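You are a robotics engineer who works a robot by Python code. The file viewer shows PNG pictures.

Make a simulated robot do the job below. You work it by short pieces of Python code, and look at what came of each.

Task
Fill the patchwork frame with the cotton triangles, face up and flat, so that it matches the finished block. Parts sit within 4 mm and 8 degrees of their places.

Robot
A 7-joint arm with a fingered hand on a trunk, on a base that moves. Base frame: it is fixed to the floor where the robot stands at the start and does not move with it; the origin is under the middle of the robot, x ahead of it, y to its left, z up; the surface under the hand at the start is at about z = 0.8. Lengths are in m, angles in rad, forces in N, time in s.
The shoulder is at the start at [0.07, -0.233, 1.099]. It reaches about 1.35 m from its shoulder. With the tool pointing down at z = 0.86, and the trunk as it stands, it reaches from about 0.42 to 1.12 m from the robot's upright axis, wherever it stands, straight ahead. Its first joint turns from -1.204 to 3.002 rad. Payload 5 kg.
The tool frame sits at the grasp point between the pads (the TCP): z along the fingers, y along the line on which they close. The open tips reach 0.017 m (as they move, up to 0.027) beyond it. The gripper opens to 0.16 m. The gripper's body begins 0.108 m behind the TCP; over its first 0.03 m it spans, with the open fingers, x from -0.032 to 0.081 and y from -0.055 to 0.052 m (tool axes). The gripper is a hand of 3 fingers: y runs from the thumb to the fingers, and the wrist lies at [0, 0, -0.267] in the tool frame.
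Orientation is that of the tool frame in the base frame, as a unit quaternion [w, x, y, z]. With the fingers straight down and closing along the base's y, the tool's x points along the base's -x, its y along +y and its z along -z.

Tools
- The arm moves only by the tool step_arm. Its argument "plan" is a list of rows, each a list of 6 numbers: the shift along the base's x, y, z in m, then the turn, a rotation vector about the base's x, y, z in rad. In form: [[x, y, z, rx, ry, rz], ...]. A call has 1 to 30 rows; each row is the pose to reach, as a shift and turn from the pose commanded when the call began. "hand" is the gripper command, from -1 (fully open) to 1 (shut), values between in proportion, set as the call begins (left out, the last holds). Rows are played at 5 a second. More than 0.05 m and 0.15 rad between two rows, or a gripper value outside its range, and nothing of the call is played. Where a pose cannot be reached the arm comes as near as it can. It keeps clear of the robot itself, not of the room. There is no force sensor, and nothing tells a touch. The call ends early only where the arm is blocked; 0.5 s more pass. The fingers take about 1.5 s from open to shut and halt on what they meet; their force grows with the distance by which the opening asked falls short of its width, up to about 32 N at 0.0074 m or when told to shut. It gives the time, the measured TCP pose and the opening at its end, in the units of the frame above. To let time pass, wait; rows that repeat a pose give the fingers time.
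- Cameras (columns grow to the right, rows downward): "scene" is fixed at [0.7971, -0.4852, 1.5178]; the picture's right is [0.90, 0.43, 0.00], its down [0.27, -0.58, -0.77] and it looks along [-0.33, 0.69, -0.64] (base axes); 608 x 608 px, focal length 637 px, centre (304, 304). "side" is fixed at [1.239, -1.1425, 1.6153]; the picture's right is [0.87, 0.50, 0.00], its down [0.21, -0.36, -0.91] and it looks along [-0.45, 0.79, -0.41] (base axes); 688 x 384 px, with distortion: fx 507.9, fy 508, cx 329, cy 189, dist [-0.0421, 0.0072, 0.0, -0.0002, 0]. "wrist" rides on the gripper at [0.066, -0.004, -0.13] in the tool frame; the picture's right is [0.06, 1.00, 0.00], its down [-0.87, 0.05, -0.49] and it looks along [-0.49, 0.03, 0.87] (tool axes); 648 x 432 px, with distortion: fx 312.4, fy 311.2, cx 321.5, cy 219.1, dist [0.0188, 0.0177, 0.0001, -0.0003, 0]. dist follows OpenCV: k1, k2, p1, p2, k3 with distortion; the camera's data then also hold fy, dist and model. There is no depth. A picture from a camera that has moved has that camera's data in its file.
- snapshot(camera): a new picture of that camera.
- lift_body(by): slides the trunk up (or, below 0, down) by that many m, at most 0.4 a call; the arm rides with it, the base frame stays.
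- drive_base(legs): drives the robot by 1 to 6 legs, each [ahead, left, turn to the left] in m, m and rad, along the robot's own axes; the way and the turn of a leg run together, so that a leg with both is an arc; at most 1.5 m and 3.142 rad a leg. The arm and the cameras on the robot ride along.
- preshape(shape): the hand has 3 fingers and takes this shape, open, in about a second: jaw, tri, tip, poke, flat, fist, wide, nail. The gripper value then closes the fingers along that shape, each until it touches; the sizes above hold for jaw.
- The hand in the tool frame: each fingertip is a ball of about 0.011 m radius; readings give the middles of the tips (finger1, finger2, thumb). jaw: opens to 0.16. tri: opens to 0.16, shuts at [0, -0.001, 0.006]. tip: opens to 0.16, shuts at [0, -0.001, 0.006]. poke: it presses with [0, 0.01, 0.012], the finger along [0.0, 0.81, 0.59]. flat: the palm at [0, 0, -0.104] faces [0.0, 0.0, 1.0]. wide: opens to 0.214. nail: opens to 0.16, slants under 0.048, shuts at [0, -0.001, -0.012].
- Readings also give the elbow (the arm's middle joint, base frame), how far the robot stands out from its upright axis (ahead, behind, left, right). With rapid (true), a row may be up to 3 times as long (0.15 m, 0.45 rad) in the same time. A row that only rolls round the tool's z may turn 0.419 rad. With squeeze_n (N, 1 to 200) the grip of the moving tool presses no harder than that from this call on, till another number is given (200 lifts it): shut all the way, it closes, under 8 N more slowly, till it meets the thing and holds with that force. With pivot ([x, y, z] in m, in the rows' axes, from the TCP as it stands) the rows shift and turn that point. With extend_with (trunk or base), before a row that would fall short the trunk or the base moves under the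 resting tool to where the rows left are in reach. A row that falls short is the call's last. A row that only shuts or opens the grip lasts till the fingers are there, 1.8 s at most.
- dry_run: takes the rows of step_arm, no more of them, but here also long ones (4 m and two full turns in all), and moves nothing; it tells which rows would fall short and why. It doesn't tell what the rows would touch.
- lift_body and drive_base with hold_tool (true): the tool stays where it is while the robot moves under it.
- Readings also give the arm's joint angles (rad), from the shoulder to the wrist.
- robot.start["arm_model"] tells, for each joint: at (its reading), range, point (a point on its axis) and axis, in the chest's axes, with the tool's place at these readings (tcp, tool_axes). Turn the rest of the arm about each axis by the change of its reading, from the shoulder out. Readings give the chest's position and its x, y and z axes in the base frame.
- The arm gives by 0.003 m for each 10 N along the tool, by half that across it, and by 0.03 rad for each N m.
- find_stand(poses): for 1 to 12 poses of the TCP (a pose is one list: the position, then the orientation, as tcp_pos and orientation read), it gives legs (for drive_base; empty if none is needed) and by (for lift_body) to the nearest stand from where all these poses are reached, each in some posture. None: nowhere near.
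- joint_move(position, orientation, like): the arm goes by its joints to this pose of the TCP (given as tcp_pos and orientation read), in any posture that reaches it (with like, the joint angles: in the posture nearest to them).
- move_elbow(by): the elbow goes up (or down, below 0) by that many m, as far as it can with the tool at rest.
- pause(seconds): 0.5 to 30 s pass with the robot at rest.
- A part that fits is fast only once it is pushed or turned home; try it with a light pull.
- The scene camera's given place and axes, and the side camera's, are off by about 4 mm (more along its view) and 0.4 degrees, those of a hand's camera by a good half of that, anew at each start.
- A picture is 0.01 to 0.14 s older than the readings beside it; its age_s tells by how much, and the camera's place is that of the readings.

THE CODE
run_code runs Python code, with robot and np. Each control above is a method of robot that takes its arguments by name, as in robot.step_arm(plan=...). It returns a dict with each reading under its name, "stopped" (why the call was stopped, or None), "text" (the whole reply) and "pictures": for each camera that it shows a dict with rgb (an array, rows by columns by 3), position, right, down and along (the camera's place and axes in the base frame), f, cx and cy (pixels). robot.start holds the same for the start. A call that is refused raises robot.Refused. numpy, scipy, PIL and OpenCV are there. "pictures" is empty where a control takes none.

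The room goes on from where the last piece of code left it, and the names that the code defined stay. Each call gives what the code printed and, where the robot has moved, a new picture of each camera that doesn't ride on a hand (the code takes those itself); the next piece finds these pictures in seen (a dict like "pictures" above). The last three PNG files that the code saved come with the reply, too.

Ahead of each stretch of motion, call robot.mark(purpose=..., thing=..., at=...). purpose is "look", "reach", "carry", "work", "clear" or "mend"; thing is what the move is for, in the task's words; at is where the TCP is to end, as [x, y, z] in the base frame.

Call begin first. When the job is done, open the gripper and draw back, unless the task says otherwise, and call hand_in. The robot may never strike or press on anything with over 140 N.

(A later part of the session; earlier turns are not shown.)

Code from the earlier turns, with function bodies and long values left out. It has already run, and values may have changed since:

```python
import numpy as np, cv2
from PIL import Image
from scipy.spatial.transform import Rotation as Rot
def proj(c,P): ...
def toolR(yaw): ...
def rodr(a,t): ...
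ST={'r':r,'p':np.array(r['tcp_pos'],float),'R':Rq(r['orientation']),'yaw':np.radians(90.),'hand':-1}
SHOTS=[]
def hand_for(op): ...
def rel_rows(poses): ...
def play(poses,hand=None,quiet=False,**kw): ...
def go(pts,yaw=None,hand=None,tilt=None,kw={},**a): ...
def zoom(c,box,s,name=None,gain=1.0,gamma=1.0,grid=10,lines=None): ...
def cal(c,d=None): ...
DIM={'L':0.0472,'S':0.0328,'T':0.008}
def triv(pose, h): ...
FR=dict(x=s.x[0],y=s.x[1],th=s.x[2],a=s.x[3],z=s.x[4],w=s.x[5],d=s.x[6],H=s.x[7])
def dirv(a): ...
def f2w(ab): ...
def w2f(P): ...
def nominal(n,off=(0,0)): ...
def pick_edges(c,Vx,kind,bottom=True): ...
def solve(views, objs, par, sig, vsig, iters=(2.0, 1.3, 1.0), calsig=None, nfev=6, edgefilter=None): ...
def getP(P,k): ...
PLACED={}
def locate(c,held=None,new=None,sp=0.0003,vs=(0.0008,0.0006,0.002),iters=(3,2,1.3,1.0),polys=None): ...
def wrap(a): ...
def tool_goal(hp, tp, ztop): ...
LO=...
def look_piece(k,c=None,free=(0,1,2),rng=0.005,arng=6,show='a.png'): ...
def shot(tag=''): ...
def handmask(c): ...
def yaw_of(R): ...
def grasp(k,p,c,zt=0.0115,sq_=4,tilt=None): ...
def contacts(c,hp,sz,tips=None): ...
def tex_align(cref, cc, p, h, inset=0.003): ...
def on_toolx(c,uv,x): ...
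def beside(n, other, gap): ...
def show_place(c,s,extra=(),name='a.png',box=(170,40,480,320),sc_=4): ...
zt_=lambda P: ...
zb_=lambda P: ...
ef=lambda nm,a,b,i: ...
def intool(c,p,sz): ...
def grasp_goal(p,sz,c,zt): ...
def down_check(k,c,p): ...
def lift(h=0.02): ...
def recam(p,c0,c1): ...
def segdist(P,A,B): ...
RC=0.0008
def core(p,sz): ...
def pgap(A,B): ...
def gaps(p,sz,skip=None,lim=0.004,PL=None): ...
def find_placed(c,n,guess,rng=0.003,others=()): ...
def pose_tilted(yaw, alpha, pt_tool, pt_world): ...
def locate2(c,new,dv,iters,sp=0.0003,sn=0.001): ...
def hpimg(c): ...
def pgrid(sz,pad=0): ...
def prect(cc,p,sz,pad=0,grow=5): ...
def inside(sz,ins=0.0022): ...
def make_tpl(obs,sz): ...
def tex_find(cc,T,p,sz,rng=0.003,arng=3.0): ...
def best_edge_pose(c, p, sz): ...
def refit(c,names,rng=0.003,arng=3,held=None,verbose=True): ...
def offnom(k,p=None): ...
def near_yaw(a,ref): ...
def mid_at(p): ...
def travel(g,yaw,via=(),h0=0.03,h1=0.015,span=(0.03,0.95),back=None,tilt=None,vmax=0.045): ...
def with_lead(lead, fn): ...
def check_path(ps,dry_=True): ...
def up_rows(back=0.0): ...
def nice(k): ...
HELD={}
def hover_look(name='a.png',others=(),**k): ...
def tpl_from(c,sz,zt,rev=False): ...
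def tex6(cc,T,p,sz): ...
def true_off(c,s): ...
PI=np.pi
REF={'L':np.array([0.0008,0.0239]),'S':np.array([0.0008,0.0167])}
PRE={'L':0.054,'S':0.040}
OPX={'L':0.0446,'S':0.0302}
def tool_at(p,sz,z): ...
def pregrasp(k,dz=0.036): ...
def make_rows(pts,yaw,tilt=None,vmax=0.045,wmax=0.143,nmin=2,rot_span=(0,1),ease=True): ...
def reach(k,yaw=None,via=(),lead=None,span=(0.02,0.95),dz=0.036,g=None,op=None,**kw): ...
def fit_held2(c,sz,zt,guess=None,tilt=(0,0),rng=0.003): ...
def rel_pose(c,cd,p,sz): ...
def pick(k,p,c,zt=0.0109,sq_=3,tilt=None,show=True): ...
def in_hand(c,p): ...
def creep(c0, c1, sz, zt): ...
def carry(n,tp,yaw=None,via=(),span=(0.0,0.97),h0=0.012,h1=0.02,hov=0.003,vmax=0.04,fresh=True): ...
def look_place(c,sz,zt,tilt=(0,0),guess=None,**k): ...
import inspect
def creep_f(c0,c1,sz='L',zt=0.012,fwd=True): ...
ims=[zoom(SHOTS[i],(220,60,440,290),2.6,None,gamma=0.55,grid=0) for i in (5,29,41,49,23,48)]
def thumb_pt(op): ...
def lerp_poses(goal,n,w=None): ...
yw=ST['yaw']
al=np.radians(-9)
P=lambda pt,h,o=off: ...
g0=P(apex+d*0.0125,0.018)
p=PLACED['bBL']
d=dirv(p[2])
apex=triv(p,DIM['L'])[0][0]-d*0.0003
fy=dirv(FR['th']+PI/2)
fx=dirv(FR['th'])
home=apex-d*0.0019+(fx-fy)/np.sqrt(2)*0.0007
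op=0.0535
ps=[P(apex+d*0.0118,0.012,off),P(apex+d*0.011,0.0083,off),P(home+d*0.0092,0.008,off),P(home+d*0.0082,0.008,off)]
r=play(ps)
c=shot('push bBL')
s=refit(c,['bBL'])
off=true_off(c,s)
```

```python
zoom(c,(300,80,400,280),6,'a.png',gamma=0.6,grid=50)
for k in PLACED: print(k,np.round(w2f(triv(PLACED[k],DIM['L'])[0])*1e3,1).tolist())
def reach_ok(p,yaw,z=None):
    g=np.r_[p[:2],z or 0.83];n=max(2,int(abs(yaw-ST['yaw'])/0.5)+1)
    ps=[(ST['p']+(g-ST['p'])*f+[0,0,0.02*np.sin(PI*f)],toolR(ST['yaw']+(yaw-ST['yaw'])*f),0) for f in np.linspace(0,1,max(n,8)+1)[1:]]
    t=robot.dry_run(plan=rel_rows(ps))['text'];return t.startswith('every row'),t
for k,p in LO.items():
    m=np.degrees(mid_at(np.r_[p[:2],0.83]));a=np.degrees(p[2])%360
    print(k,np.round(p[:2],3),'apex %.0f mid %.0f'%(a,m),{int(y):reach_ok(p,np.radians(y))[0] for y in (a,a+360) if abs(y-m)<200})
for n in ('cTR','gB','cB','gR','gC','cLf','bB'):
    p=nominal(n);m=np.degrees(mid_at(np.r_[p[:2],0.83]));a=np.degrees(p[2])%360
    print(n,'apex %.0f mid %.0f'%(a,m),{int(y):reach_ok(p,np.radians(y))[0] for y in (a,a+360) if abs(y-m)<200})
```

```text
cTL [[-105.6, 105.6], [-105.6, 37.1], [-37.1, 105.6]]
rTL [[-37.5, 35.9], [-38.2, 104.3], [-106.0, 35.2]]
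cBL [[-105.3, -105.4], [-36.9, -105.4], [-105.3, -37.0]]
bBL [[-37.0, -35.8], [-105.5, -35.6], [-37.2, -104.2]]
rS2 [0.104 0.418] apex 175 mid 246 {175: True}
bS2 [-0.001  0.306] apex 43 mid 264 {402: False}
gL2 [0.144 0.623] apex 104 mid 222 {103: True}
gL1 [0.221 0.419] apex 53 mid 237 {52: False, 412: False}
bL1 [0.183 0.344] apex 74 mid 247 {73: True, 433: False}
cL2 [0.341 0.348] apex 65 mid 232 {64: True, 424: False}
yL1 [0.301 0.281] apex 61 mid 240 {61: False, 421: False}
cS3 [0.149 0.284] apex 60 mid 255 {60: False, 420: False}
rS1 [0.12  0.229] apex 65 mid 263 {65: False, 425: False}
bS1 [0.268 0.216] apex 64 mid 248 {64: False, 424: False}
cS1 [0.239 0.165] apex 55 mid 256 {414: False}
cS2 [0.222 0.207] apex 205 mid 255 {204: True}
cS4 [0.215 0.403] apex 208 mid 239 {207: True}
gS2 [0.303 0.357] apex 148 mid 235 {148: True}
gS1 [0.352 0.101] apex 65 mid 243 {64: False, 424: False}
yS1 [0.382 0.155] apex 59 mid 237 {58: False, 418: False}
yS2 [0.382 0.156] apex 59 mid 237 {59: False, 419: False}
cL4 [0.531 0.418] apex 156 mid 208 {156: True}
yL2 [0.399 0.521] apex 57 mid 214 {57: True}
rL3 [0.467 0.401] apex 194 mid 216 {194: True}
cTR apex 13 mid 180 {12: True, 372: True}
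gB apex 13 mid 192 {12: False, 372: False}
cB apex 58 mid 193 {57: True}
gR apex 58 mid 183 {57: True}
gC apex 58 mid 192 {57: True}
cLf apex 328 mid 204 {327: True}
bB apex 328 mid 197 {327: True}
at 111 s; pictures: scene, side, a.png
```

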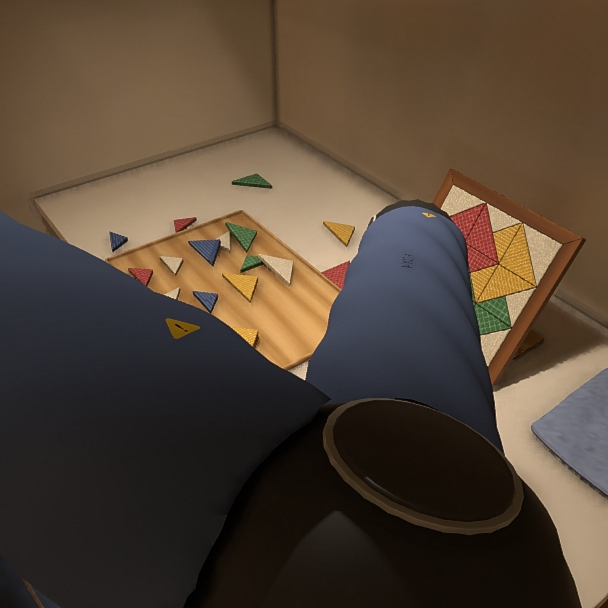

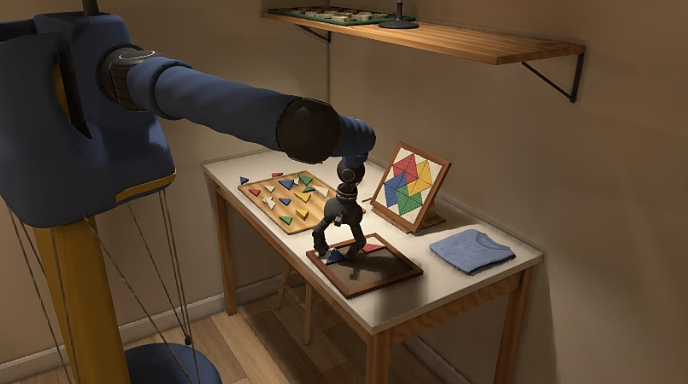

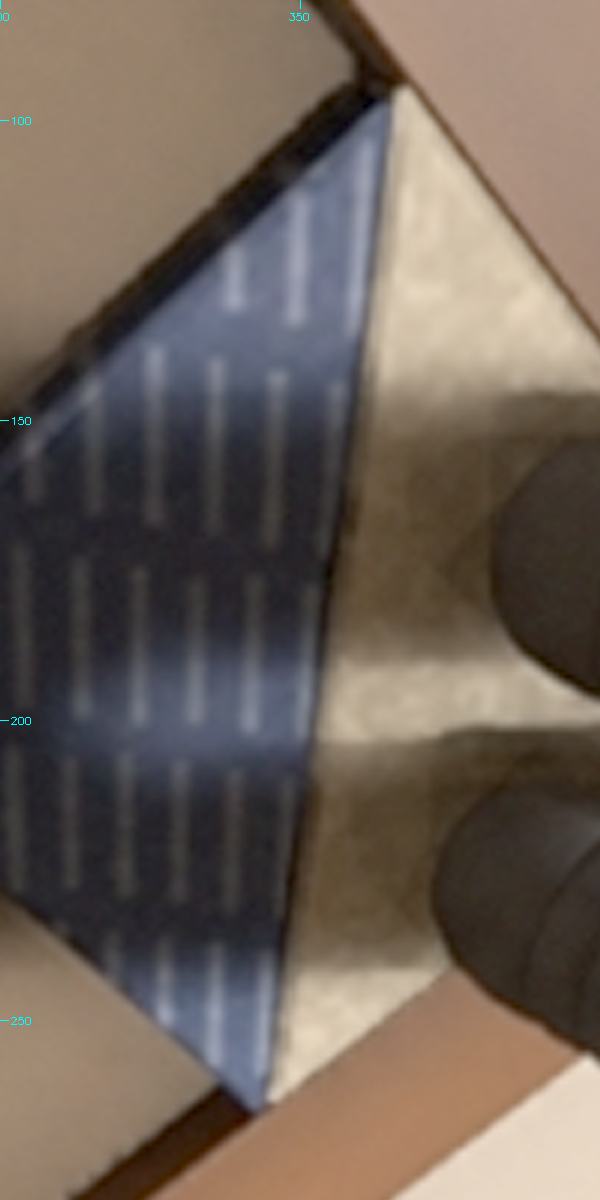

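```python
YO=PI
REFS={True:{'L':np.array([0.0008,0.0237]),'S':np.array([0.0008,0.0165])},False:{'L':np.array([0.0008,-0.0186]),'S':np.array([0.0008,-0.0114])}}
OPG={True:{'L':0.0431,'S':0.0287},False:{'L':0.0324,'S':0.018}}
def set_grasp(rev):
    global YO,REF,PRE,OPX,REV
    REV=rev;YO=PI if rev else 0.;REF=REFS[rev];OPX=OPG[rev];PRE={k:v+0.008 for k,v in OPX.items()}
set_grasp(True)
SRC={}
for f_ in (tool_at,fit_held2,in_hand,reach):
    SRC[f_.__name__]=inspect.getsource(f_).replace('+PI','+YO').replace('-PI','-YO');exec(SRC[f_.__name__],globals())
home2=home-d*0.0012+(fx-fy)/np.sqrt(2)*0.001
r=play([P(home2+d*0.008,0.0075,off*0+np.array([-0.0008,0,0.0009]))]*2,quiet=True)
c=shot('push bBL 2');s=refit(c,['bBL']);print(r['fingertips'])
for k in PLACED: print(k,np.round(w2f(triv(PLACED[k],DIM['L'])[0])*1e3,1).tolist())
lead=[(ST['p']+d*0.002+[0,0,0.002],ST['R'],ST['yaw']),(ST['p']+d*0.003+[0,0,0.012],ST['R'],ST['yaw'])]
ok=reach('cS3',lead=lead)
if ok: p,c=look_piece('cS3')
```

```text
view [-0.4  0.3 -0.4  0.9  0.4 -1.1] rms 0.33
  bBL ncc 0.78 off nominal mm [-1.6 -0.4] -0.2 deg {'rimLf': 1.41, 'rimB': 2.47, 'cBL': 0.57}
[[0.0146, 0.0368, 0.0063], [-0.016, 0.0379, 0.0069], [-0.0005, -0.0395, 0.0055]]
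cTL [[-105.6, 105.6], [-105.6, 37.1], [-37.1, 105.6]]
rTL [[-37.5, 35.9], [-38.2, 104.3], [-106.0, 35.2]]
cBL [[-105.3, -105.4], [-36.9, -105.4], [-105.3, -37.0]]
bBL [[-37.0, -35.9], [-105.4, -35.7], [-37.2, -104.4]]
yaw 192 -> 240
rows 18 block/wall clear [0.201, 0.332] z [0.832 0.842 0.85  0.862 0.853 0.848] zmax 0.862
t 115.2 tcp [0.156, 0.2986, 0.8495] err mm [-0.3  0.3  1.1] mrad [ 3.  3. -1.] open 0.0361 q [ 1.51  0.39 -1.81  1.99 -1.35 -0.16  0.22] elb [0.4  0.4  1.31] 
shelf 0.075
cS3 [0.1488 0.2835 60.2 deg z 0.8124 tilt 0.0 0.0] -> [0.1518 0.2839 60.3 deg z 0.8124 tilt 0.0 0.0] [5, 8, 5] 0.37 [0.34, 0.26, 0.17]
at 115 s; pictures: scene, side, a.png
```

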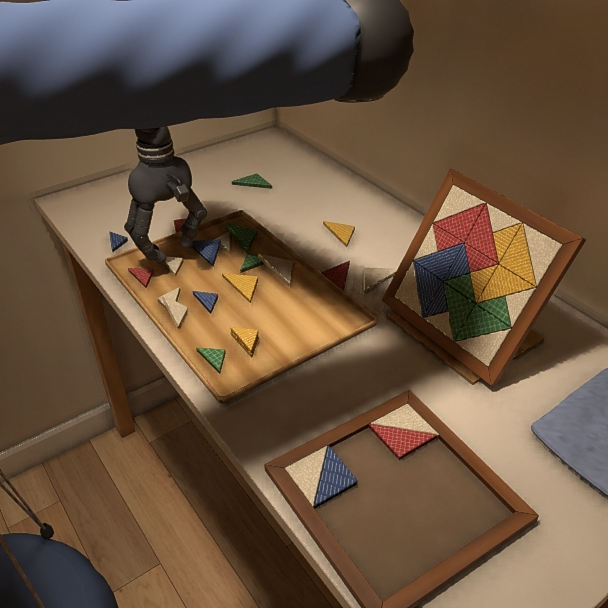

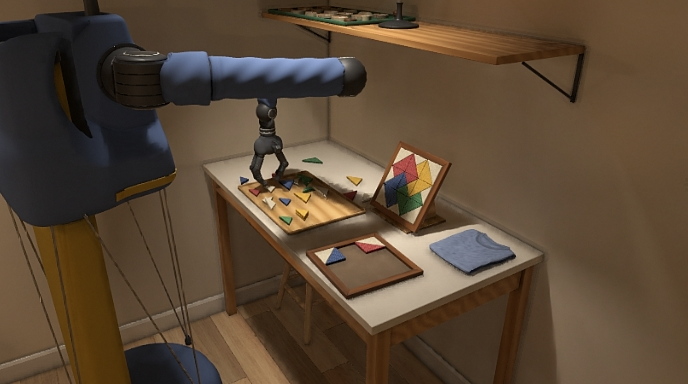

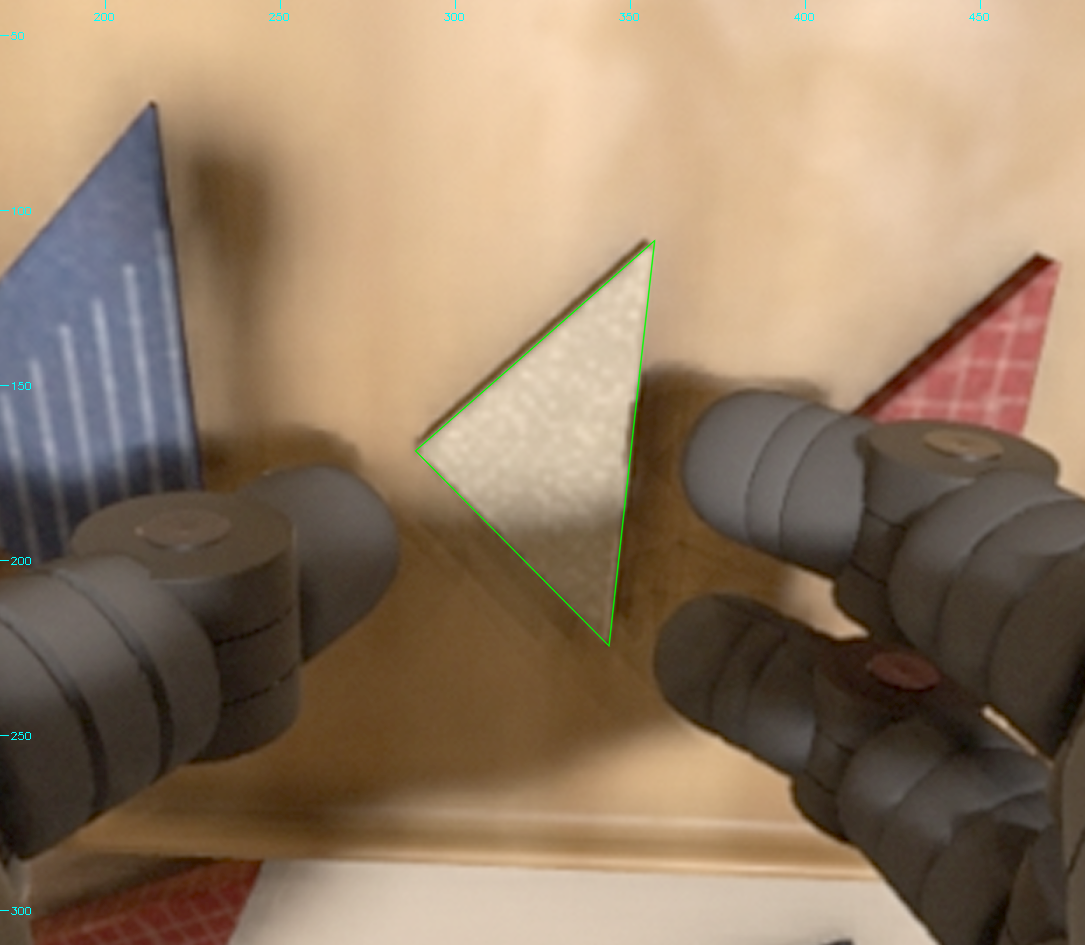

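```python
idx={s_['tag']:i for i,s_ in enumerate(SHOTS)}
def rect_seam(c0,A,B,w=0.005,res=0.00005):
    s0=locate(c0);cc=s0['cs'][0];t=(B-A)/np.linalg.norm(B-A);n=np.cross([0,0,1.],t)
    a=np.arange(0,np.linalg.norm(B-A),res*2);b=np.arange(-w,w,res);Q=A+a[None,:,None]*t+b[:,None,None]*n
    uv=proj(cc,Q).astype(np.float32);im=cv2.remap(cc['rgb'],uv[...,0],uv[...,1],cv2.INTER_CUBIC);im=(255*(im/255.)**0.6).astype(np.uint8)
    for k in (-1,0,1): im[int((w+k*0.001)/res),::12]=(0,255,0)
    return im
ims=[]
for tag,k in (('push1','cTL'),('push bBL 2','cBL'),('prepush bBL','cBL')):
    Vx=triv(PLACED[k],DIM['L'])[0];ims.append(rect_seam(SHOTS[idx[tag]],Vx[1],Vx[2]))
Vx=triv(PLACED['cBL'],DIM['L'])[0]
for tag in ('push bBL 2','push cBL'):
  for i in (1,2):
    im=rect_seam(SHOTS[idx[tag]],Vx[0],Vx[i]);ims.append(np.pad(im,((0,0),(0,ims[0].shape[1]-im.shape[1]),(0,0))))
Image.fromarray(np.vstack([i[:,:ims[0].shape[1]-2] for i in ims])).save('a.png')
```

```text
at 115 s; pictures: a.png
```

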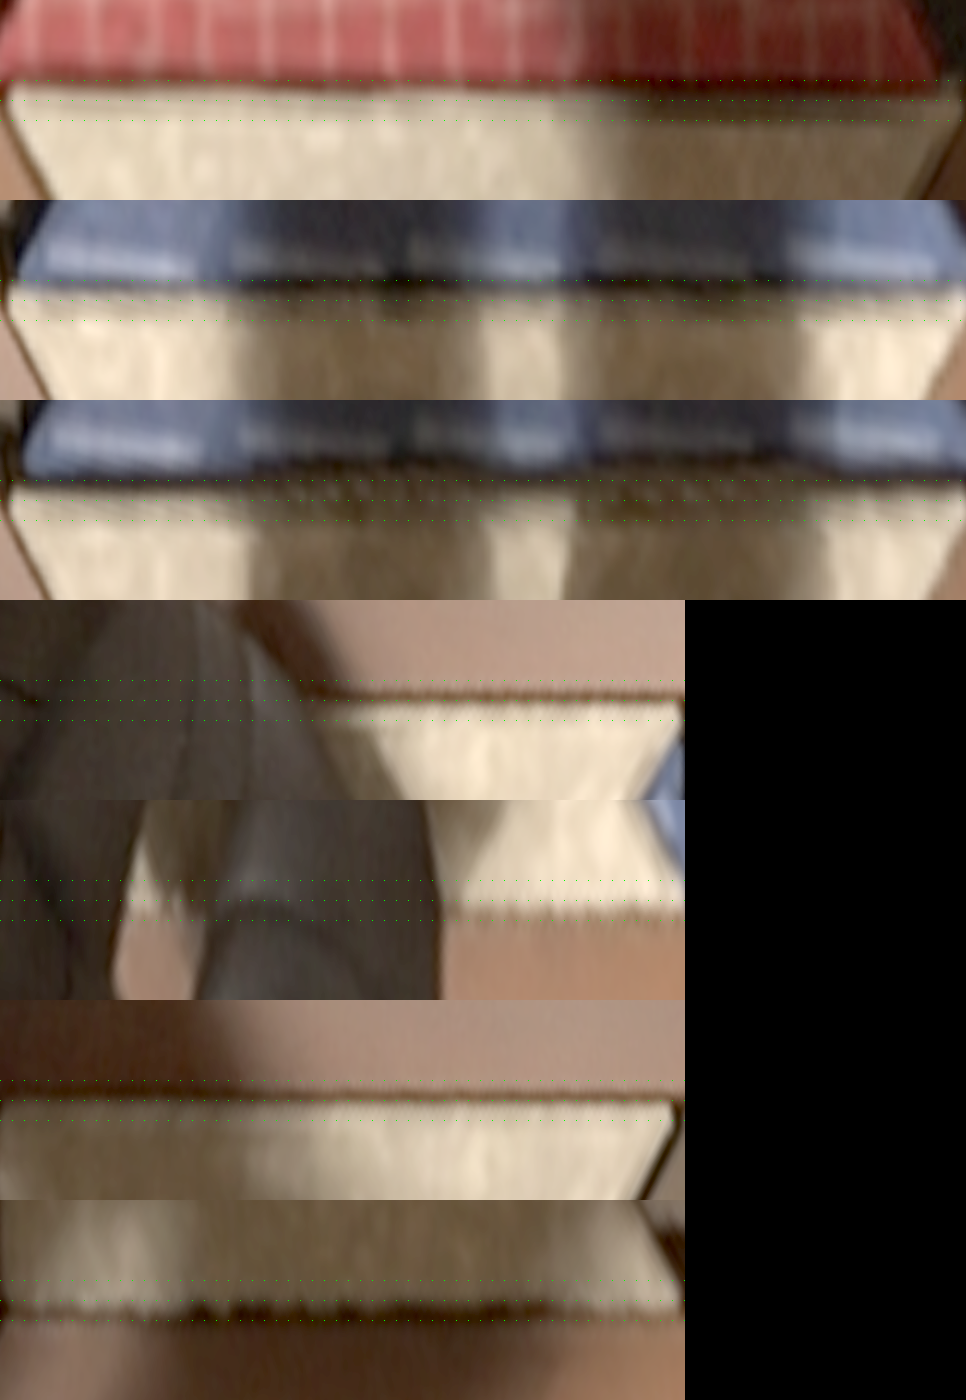

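```python
def pick2(k,p,c,zt=0.0103,sq_=4,alpha=-0.8,show=True,shut=True):
    sz=k[1];Rp=rodr([0,0,1.],p[2])@rodr([0,1.,0],-p[4])@rodr([1.,0,0],p[5]);Rg=Rp@toolR(YO)
    tv=Rot.from_matrix(Rg@rodr([1.,0,0],np.radians(alpha))@toolR(p[2]+YO).T).as_rotvec()
    T=p[[0,1,3]]-Rg@np.r_[REF[sz],zt];fz=lambda cc:0.6*cc['tcp']+0.4*cc['tcp_r']
    yw=ST['yaw']+wrap(p[2]+YO-ST['yaw'])-0.7*wrap(yaw_of(c['Rt'])-yaw_of(c['cmdR']))
    bias=[c['tcp']-fz(c)]
    g=T-bias[0]-0.5*(fz(c)-c['cmd'])-Rg[:,2]*0.004
    go([g],yw,tilt=tv,vmax=0.012,kw=dict(quiet=True));c1=shot('near '+k);pos,x=rel_pose(c,c1,p,sz);bias.append(pos-fz(c1))
    bz=np.mean(bias,0)[2];e=T-pos;e[2]+=bz
    off1=pos-c1['cmd'];print('near: to go',np.round(e*1e3,1),'z bias %.1f'%(bz*1e3),'off',np.round(off1*1e3,1))
    p1=ST['p'].copy();ez=Rg[:,2]*(e@Rg[:,2]);yw=ST['yaw']+0.7*wrap(p[2]+YO-yaw_of(c1['Rt'])-x[3]);Rn=Rot.from_rotvec(tv).as_matrix()@toolR(yw)
    play([(p1+e-ez*0.6,Rn,yw),(p1+e-ez*0.2,Rn,yw),(p1+e,Rn,yw)],hand=hand_for(OPX[sz]+0.0048),quiet=True)
    cd=shot('down '+k);pos,x=rel_pose(c,cd,p,sz);bias.append(pos-fz(cd));bz=np.mean(bias,0)[2]
    t=Rg.T@(p[[0,1,3]]-pos)-[0,0,bz];give=(pos-cd['cmd']-off1)[2]
    print('down: in tool',np.round(t*1e3,1),'give %.2f'%(give*1e3),'op',cd['opening'],np.round(cd['tips']*1e3,1).tolist(),'cmd z over top %.1f'%((ST['p'][2]-p[3])*1e3))
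    HELD.clear();HELD.update(k=k,sz=sz,zt=float(t[2]),down=cd,pre=c,p=p,tilt=(0,0),Rg=Rg,bz=bz,alpha=alpha,ex=t[0]-REF[sz][0])
    if shut and abs(t[0]-REF[sz][0])<(0.0012 if REV else 0.002): return shut2(sq_,show)
    if show: zoom(cd,(190,60,470,290),3.5,'a.png',gamma=0.55)
def shut2(sq_=4,show=True):
    p,sz,k,Rg=HELD['p'],HELD['sz'],HELD['k'],HELD['Rg']
    r=play([(ST['p'],ST['R'],ST['yaw'])],hand=1,squeeze_n=sq_,quiet=True);cs_=shot('shut '+k);pos2,x=rel_pose(HELD['pre'],cs_,p,sz);t2=Rg.T@(p[[0,1,3]]-pos2)-[0,0,HELD['bz']]
    print('shut',r['opening'],'(want %.4f)'%OPX[sz],np.round(np.array(r['fingertips'])*1e3,1).tolist(),'in tool',np.round(t2*1e3,1),'t',r['time_s'])
    HELD.update(shut=cs_,op=r['opening'],zt=float(t2[2]))
    if show: zoom(cs_,(190,60,470,290),3.5,'a.png',gamma=0.55)
    return r
r=pick2('cS3',p,c)
```

```text
near: to go [ 0.1 -1.  -3.7] z bias -0.6 off [-1.1  1.7 -1.2]
down: in tool [ 0.6 16.  11.3] give 0.55 op 0.0347 [[14.9, 27.1, 6.5], [-15.4, 27.3, 6.6], [-0.3, -29.0, 4.7]] cmd z over top 10.9
shut 0.0293 (want 0.0287) [[14.6, 23.6, 5.8], [-15.4, 24.0, 5.4], [0.4, -27.4, 5.2]] in tool [ 1.5 15.   9.1] t 117.7
at 118 s; pictures: scene, side, a.png
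```

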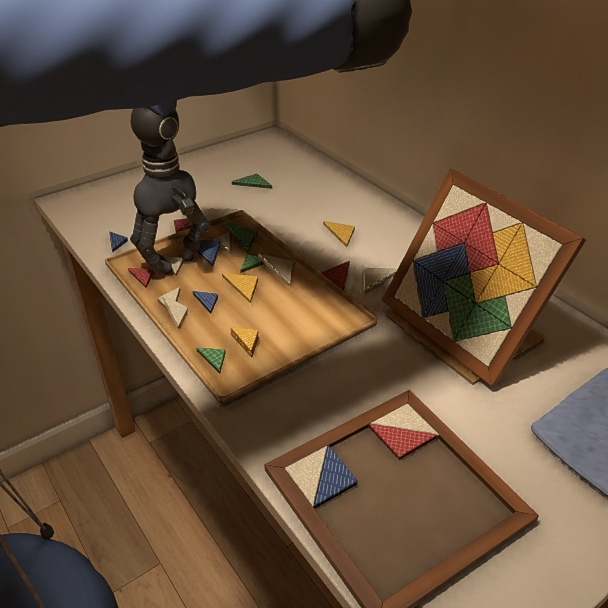

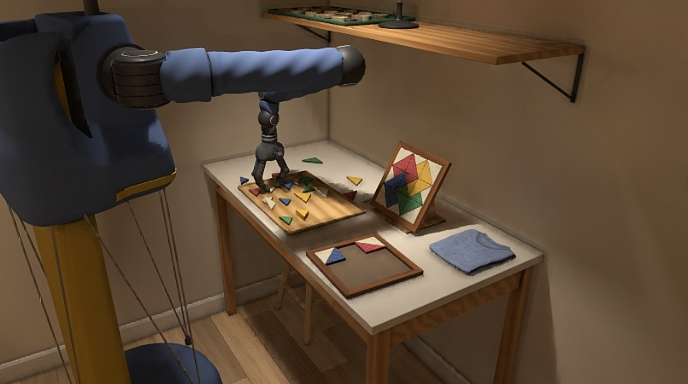

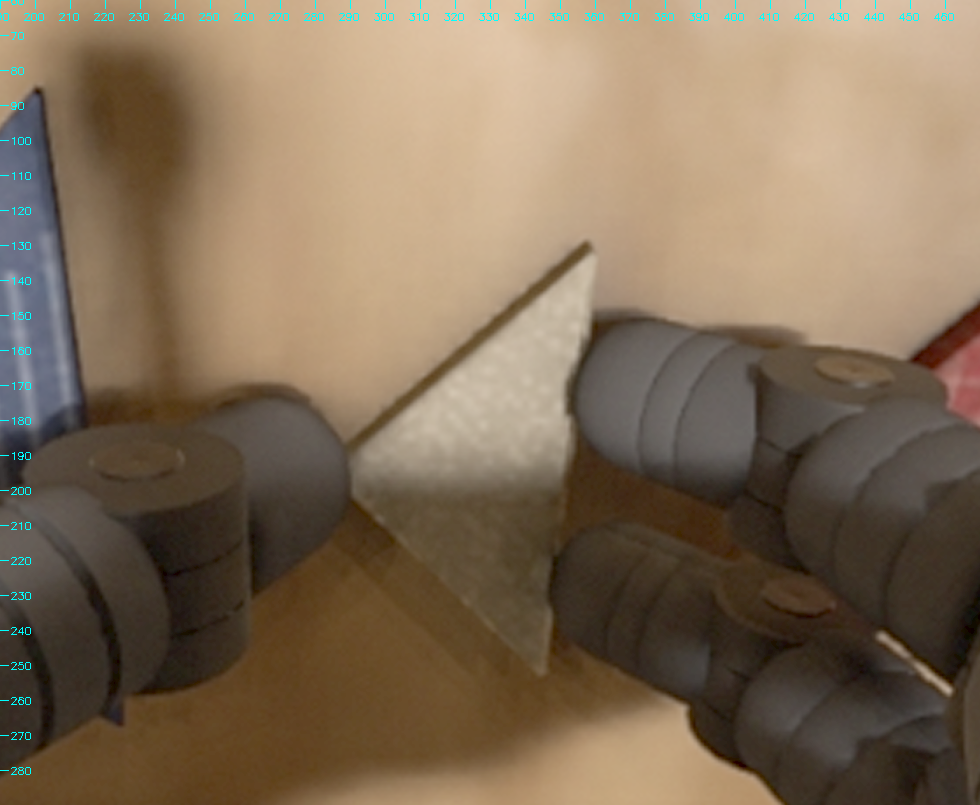

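```python
ZT=0.0115;ZR=0.0229   # piece top in the tool; TCP over the rim at release
def carry2(n,tp,yaw=None,via=(),span=(0.0,0.93),h0=0.012,h1=0.015,hov=0.009,vmax=0.04,fresh=True,zl=0.022):
    sz=HELD['sz'];g=tool_at(tp,sz,FR['z']+ZR+hov);al=np.radians(HELD['alpha'])
    robot.mark(purpose='carry',thing=nice(HELD['k']),at=[float(g[0]),float(g[1]),float(g[2]-hov)])
    if fresh:
        p0=ST['p'].copy();r=play([(p0+[0,0,z],ST['R'],ST['yaw']) for z in (0.0008,0.002,0.006,0.014,zl)],quiet=True);HELD['lift']=shot('lift')
        print('lift opening',r['opening'],'creep',creep(HELD['shut'],HELD['lift'],sz,ZT))
        if r['opening']<HELD['op']-0.0015: print('grip changed');return False
        LO.pop(HELD['k'],None);HELD['op1']=r['opening']
    yaw=near_yaw(tp[2]+YO,mid_at(g)) if yaw is None else yaw
    tv=toolR(yaw)[:,0]*al
    ps=travel(g,yaw,via,h0,h1,span,vmax=vmax,tilt=tv);print('yaw %.0f -> %.0f'%(np.degrees(ST['yaw']),np.degrees(yaw)))
    HELD.update(n=n,tp=tp)
    if not check_path(ps): return False
    r=play(ps)
    if r['opening']<HELD['op']-0.002: print('LOST');return False
    return True
def slot_at(n,mid,dth=0.):
    t=nominal(n);t[:2]=f2w(np.array(mid)*1e-3)[:2];t[2]+=np.radians(dth);return t
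tp=slot_at('cLf',(-105.7+1.7,-0.25));print(gaps(tp,'S'))
HELD['zt']=ZT
if carry2('cLf',tp):
    c,s,hp=hover_look()
    print('creep',creep(HELD['lift'],c,'S',ZT))
```

```text
{'rimLf': 1.69, 'rTL': 2.63, 'bBL': 2.57}
lift opening 0.0291 creep (array([ 0.05,  0.38, -0.14]), 0.22)
yaw 241 -> 148
rows 17 block/wall clear [0.167, 0.349] z [0.848 0.851 0.852 0.855 0.849 0.845] zmax 0.855
t 123.1 tcp [0.6264, 0.0462, 0.8441] err mm [ 0.6 -0.8 -0.6] mrad [-3. -3. -0.] open 0.0288 q [ 1.64  1.4  -1.99  2.12 -1.25 -0.17  0.94] elb [0.84 0.07 1.34] 
view [ 0.4 -0.1 -1.8 -3.4  0.5 -0.5] rms 0.35 {'n': [6, 1, 6], 'mean': [-0.01, -0.06, -0.02]} in tool [ 0.2 15.  11.5] -0.3
held gaps {'rimLf': 3.63, 'rTL': 2.72, 'bBL': 2.51} | off target (tool x,y) mm [-0.07  2.1 ] -0.28 deg top over rim 20.3 cmd z 0.8447
creep (array([ 0.36, -0.12, -1.31]), -0.03)
at 123 s; pictures: scene, side, a.png
```

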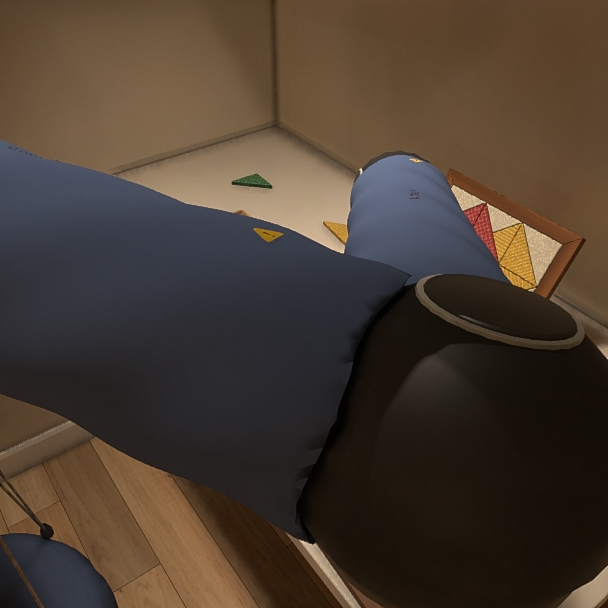

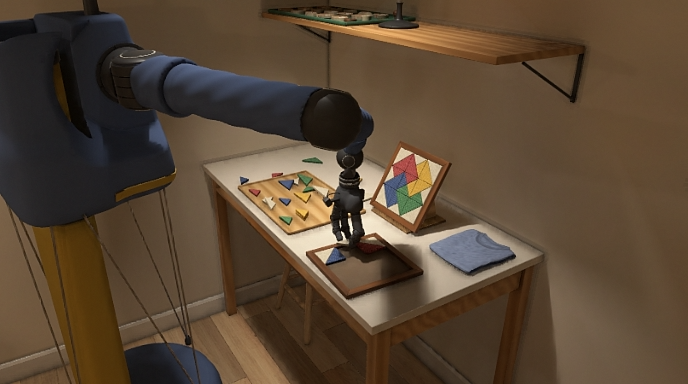

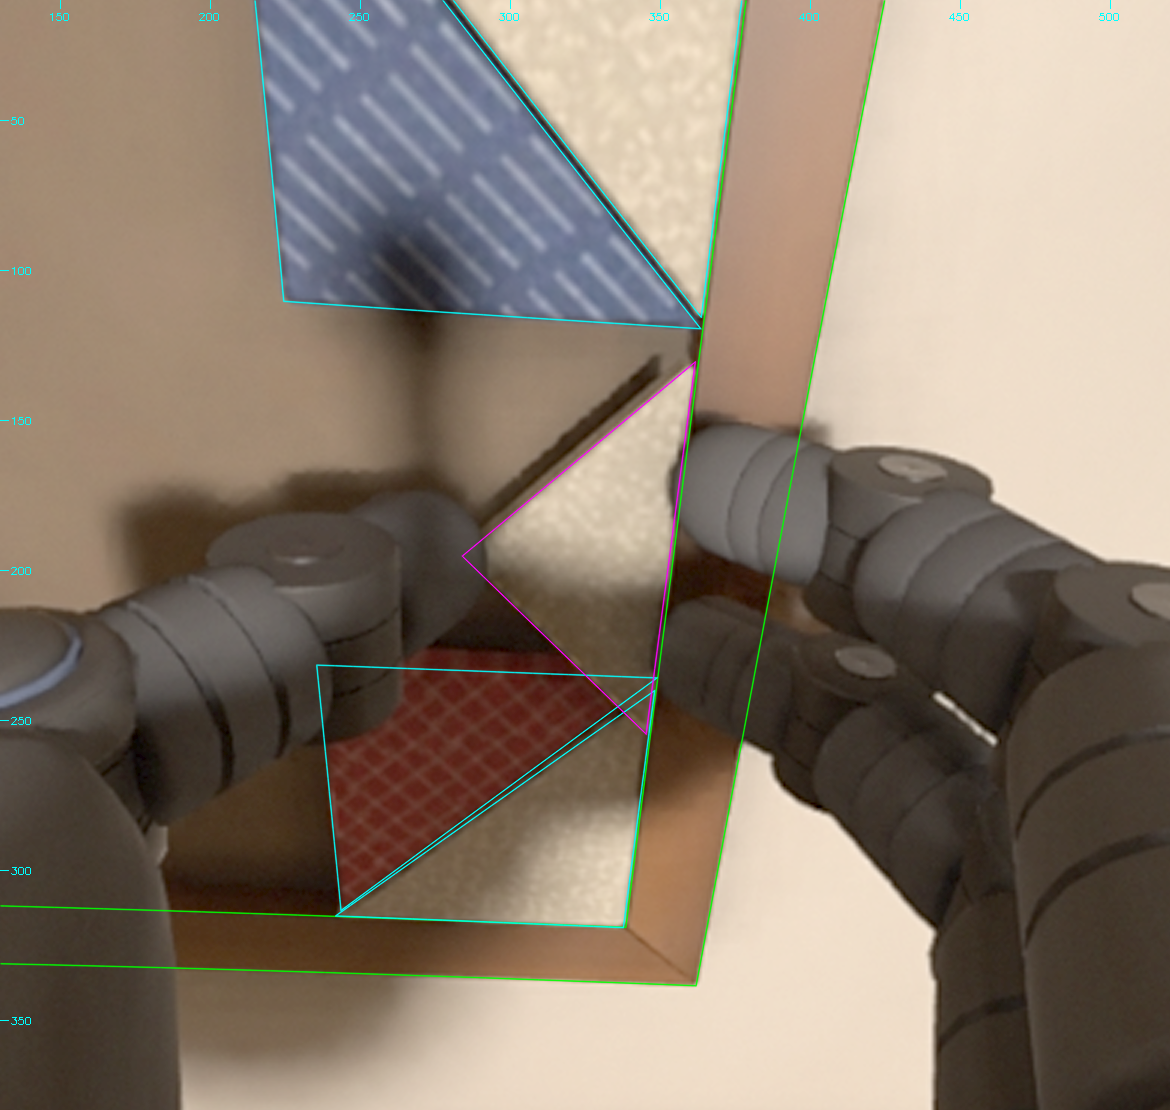

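```python
zoom(c,(250,0,400,140),7,'a.png',gamma=0.6,grid=50)
zoom(c,(220,210,380,340),7,'b.png',gamma=0.45,grid=50)
for k in PLACED: print(k,np.round(w2f(triv(getP(s['P'],k),DIM['L'])[0])*1e3,1).tolist())
```

```text
cTL [[-105.1, 105.8], [-105.4, 37.4], [-36.7, 105.5]]
rTL [[-37.1, 35.2], [-38.0, 103.7], [-105.5, 34.3]]
cBL [[-105.0, -105.2], [-36.6, -105.1], [-105.2, -36.8]]
bBL [[-36.9, -34.9], [-105.3, -35.0], [-36.8, -103.4]]
at 123 s; pictures: a.png, b.png
```

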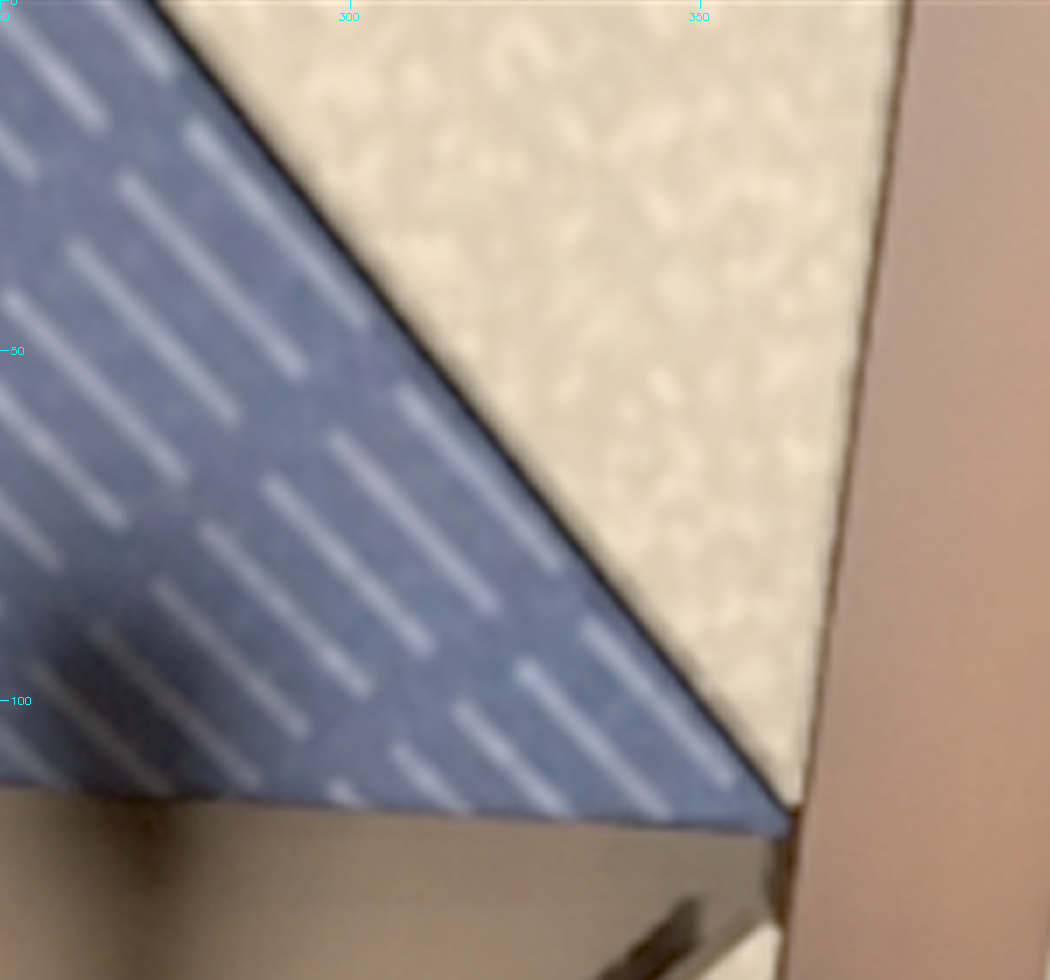

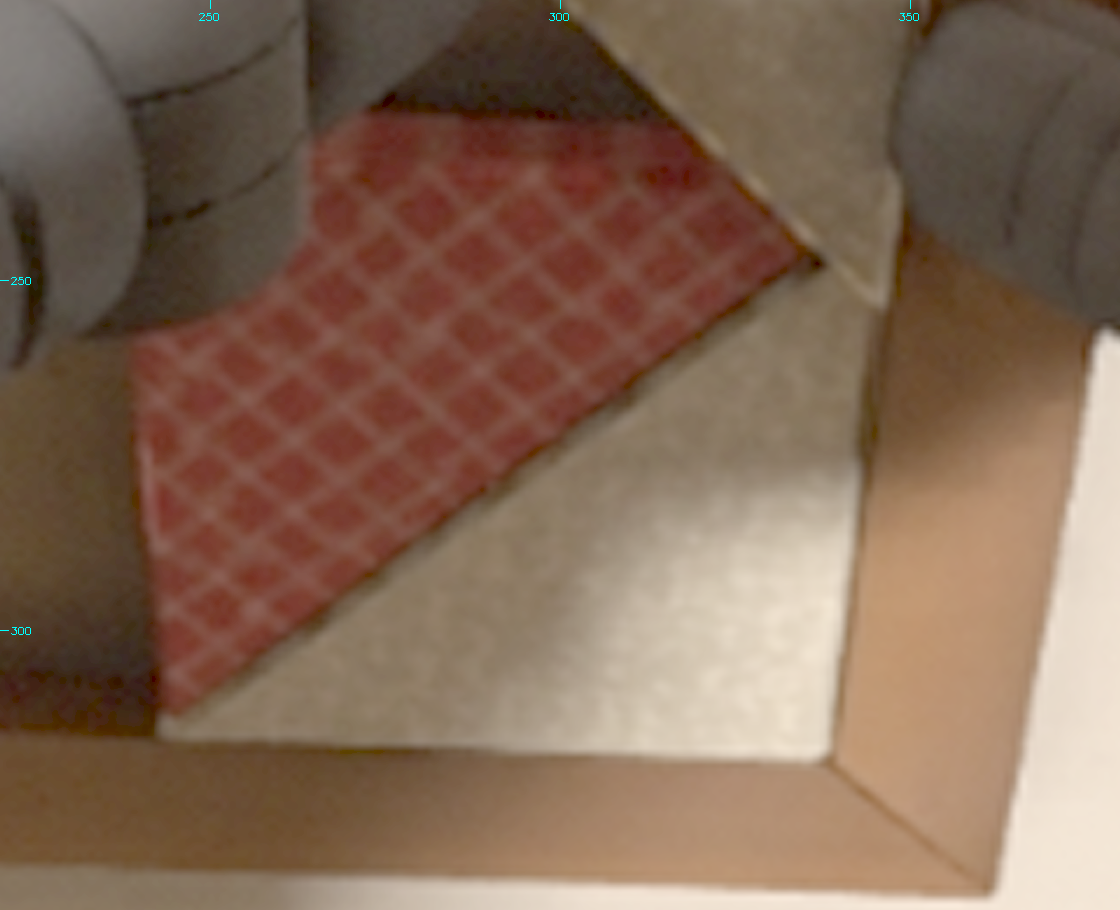

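```python
def lower(hp,tp=None,ztop=None,rows=(0.55,0.9,1.0),**k):
    tp=HELD['tp'] if tp is None else tp;HELD['tp']=tp
    g,yw=tool_goal(hp,tp,FR['z']+(ZR-ZT if ztop is None else ztop));R=toolR(yw)@rodr([1.,0,0],np.radians(HELD['alpha']));p0=ST['p'].copy()
    ps=[(np.r_[g[:2],p0[2]+(g[2]-p0[2])*f],R,yw) for f in rows]
    r=play(ps,quiet=True);print('opening',r['opening'],'t',r['time_s']);return hover_look(**k)
c,s,hp=lower(hp)
```

```text
opening 0.0288 t 124.2
view [ 0.4  0.1  0.6  0.9  1.3 -1.1] rms 0.36 {'n': [6, 2, 6], 'mean': [-0.07, -0.51, -0.17]} in tool [ 0.1 14.9 11.5] -0.2
held gaps {'rimLf': 0.47, 'rTL': 1.06} | off target (tool x,y) mm [ 1.57 -1.11] -0.18 deg top over rim 10.7 cmd z 0.8358
at 124 s; pictures: scene, side, a.png
```

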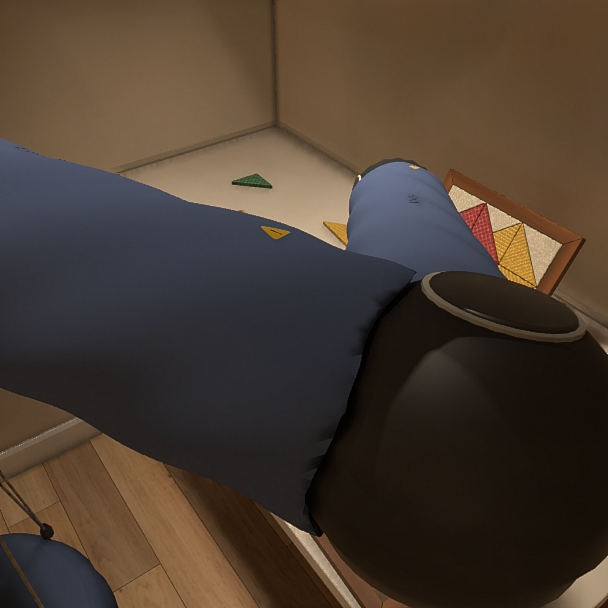

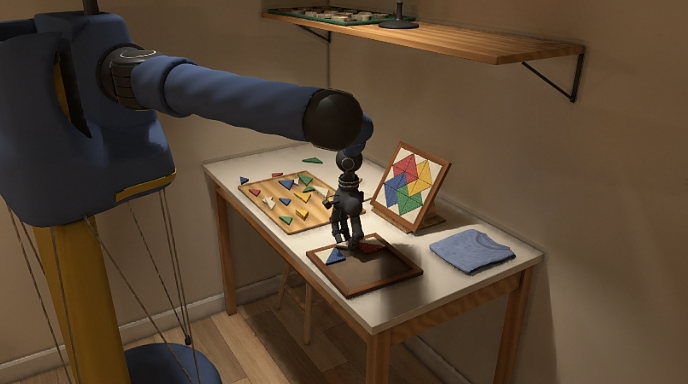

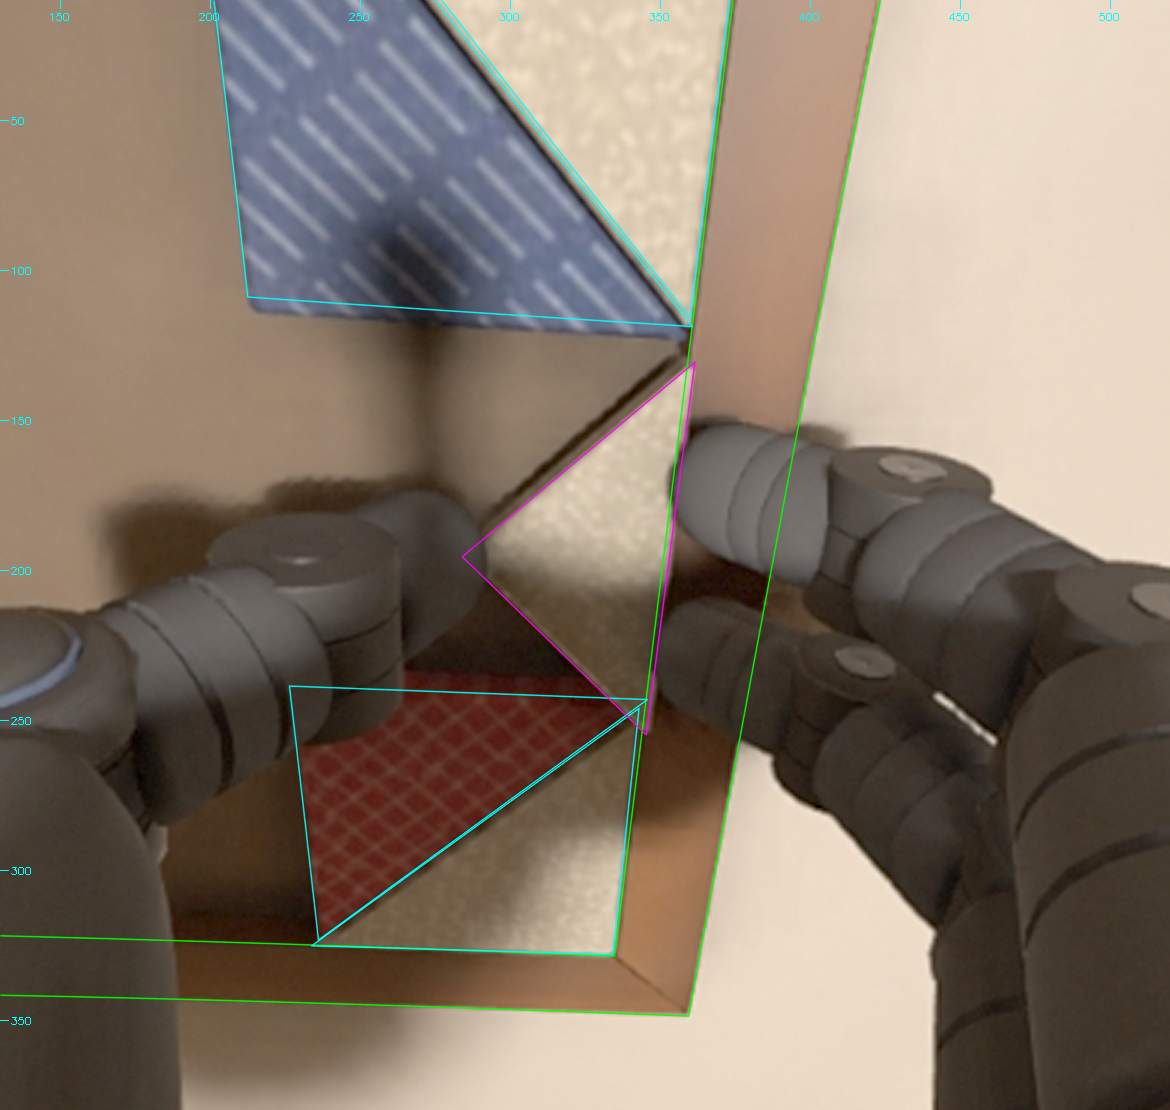

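```python
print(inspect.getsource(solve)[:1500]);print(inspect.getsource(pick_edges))
idx=[i for i,s_ in enumerate(SHOTS) if s_['tag'] in ('push bBL','push bBL 2','hover cLf')];print([(i,SHOTS[i]['tag']) for i in idx])
def orth_f(cc,x0,x1,y0,y1,res=0.0001,z=None):
    xs=np.arange(x0,x1,res);ys=np.arange(y1,y0,-res);X,Y=np.meshgrid(xs,ys);c_,s_=np.cos(FR['th']),np.sin(FR['th'])
    Q=np.stack([FR['x']+c_*X-s_*Y,FR['y']+s_*X+c_*Y,np.full_like(X,z or FR['z'])],-1);uv=proj(cc,Q).astype(np.float32)
    return cv2.remap(cc['rgb'],uv[...,0],uv[...,1],cv2.INTER_CUBIC)
ims=[(255*(orth_f(cal(SHOTS[i]),-0.13,-0.025,-0.13,0.13,0.00025)/255.)**0.55).astype(np.uint8) for i in idx]
for im in ims:
    for y in (-105.7,-35.2,35.2,105.7): im[int((130-y)/0.25),::4]=(0,255,0)
    for x in (-105.7,-36.9): im[::4,int((x+130)/0.25)]=(0,255,0)
Image.fromarray(np.hstack(ims)).save('a.png')
```

```text
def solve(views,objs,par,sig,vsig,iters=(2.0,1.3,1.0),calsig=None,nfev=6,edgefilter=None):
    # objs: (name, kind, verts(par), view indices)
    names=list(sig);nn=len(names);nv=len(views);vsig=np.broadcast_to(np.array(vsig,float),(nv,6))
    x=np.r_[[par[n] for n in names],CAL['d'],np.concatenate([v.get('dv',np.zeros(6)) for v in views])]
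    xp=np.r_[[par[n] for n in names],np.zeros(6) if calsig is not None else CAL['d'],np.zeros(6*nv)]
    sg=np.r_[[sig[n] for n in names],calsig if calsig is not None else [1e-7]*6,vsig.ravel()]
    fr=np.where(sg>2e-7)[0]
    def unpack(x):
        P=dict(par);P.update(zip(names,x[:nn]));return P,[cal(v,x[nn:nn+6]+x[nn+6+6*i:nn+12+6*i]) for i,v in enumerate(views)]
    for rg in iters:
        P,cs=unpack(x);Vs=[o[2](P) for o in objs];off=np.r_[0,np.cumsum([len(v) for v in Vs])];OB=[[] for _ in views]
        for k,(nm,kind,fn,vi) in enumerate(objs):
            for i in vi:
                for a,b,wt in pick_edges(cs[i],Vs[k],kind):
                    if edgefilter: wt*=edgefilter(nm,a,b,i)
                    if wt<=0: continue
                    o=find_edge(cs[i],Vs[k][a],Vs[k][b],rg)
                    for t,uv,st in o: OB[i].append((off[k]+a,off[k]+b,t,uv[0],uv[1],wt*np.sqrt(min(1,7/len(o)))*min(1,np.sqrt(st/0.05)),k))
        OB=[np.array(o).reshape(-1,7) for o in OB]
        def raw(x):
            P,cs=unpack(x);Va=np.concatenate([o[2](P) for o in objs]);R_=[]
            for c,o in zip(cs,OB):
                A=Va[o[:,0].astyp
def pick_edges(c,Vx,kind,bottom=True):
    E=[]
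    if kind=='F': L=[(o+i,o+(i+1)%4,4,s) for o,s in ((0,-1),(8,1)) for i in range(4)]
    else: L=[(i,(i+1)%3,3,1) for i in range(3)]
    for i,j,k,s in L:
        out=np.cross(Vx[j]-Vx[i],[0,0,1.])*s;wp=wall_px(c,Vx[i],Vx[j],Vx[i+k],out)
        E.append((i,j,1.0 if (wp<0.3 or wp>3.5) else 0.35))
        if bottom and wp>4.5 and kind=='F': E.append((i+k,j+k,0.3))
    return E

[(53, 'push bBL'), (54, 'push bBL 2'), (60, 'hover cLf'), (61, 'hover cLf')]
at 124 s; pictures: a.png
```

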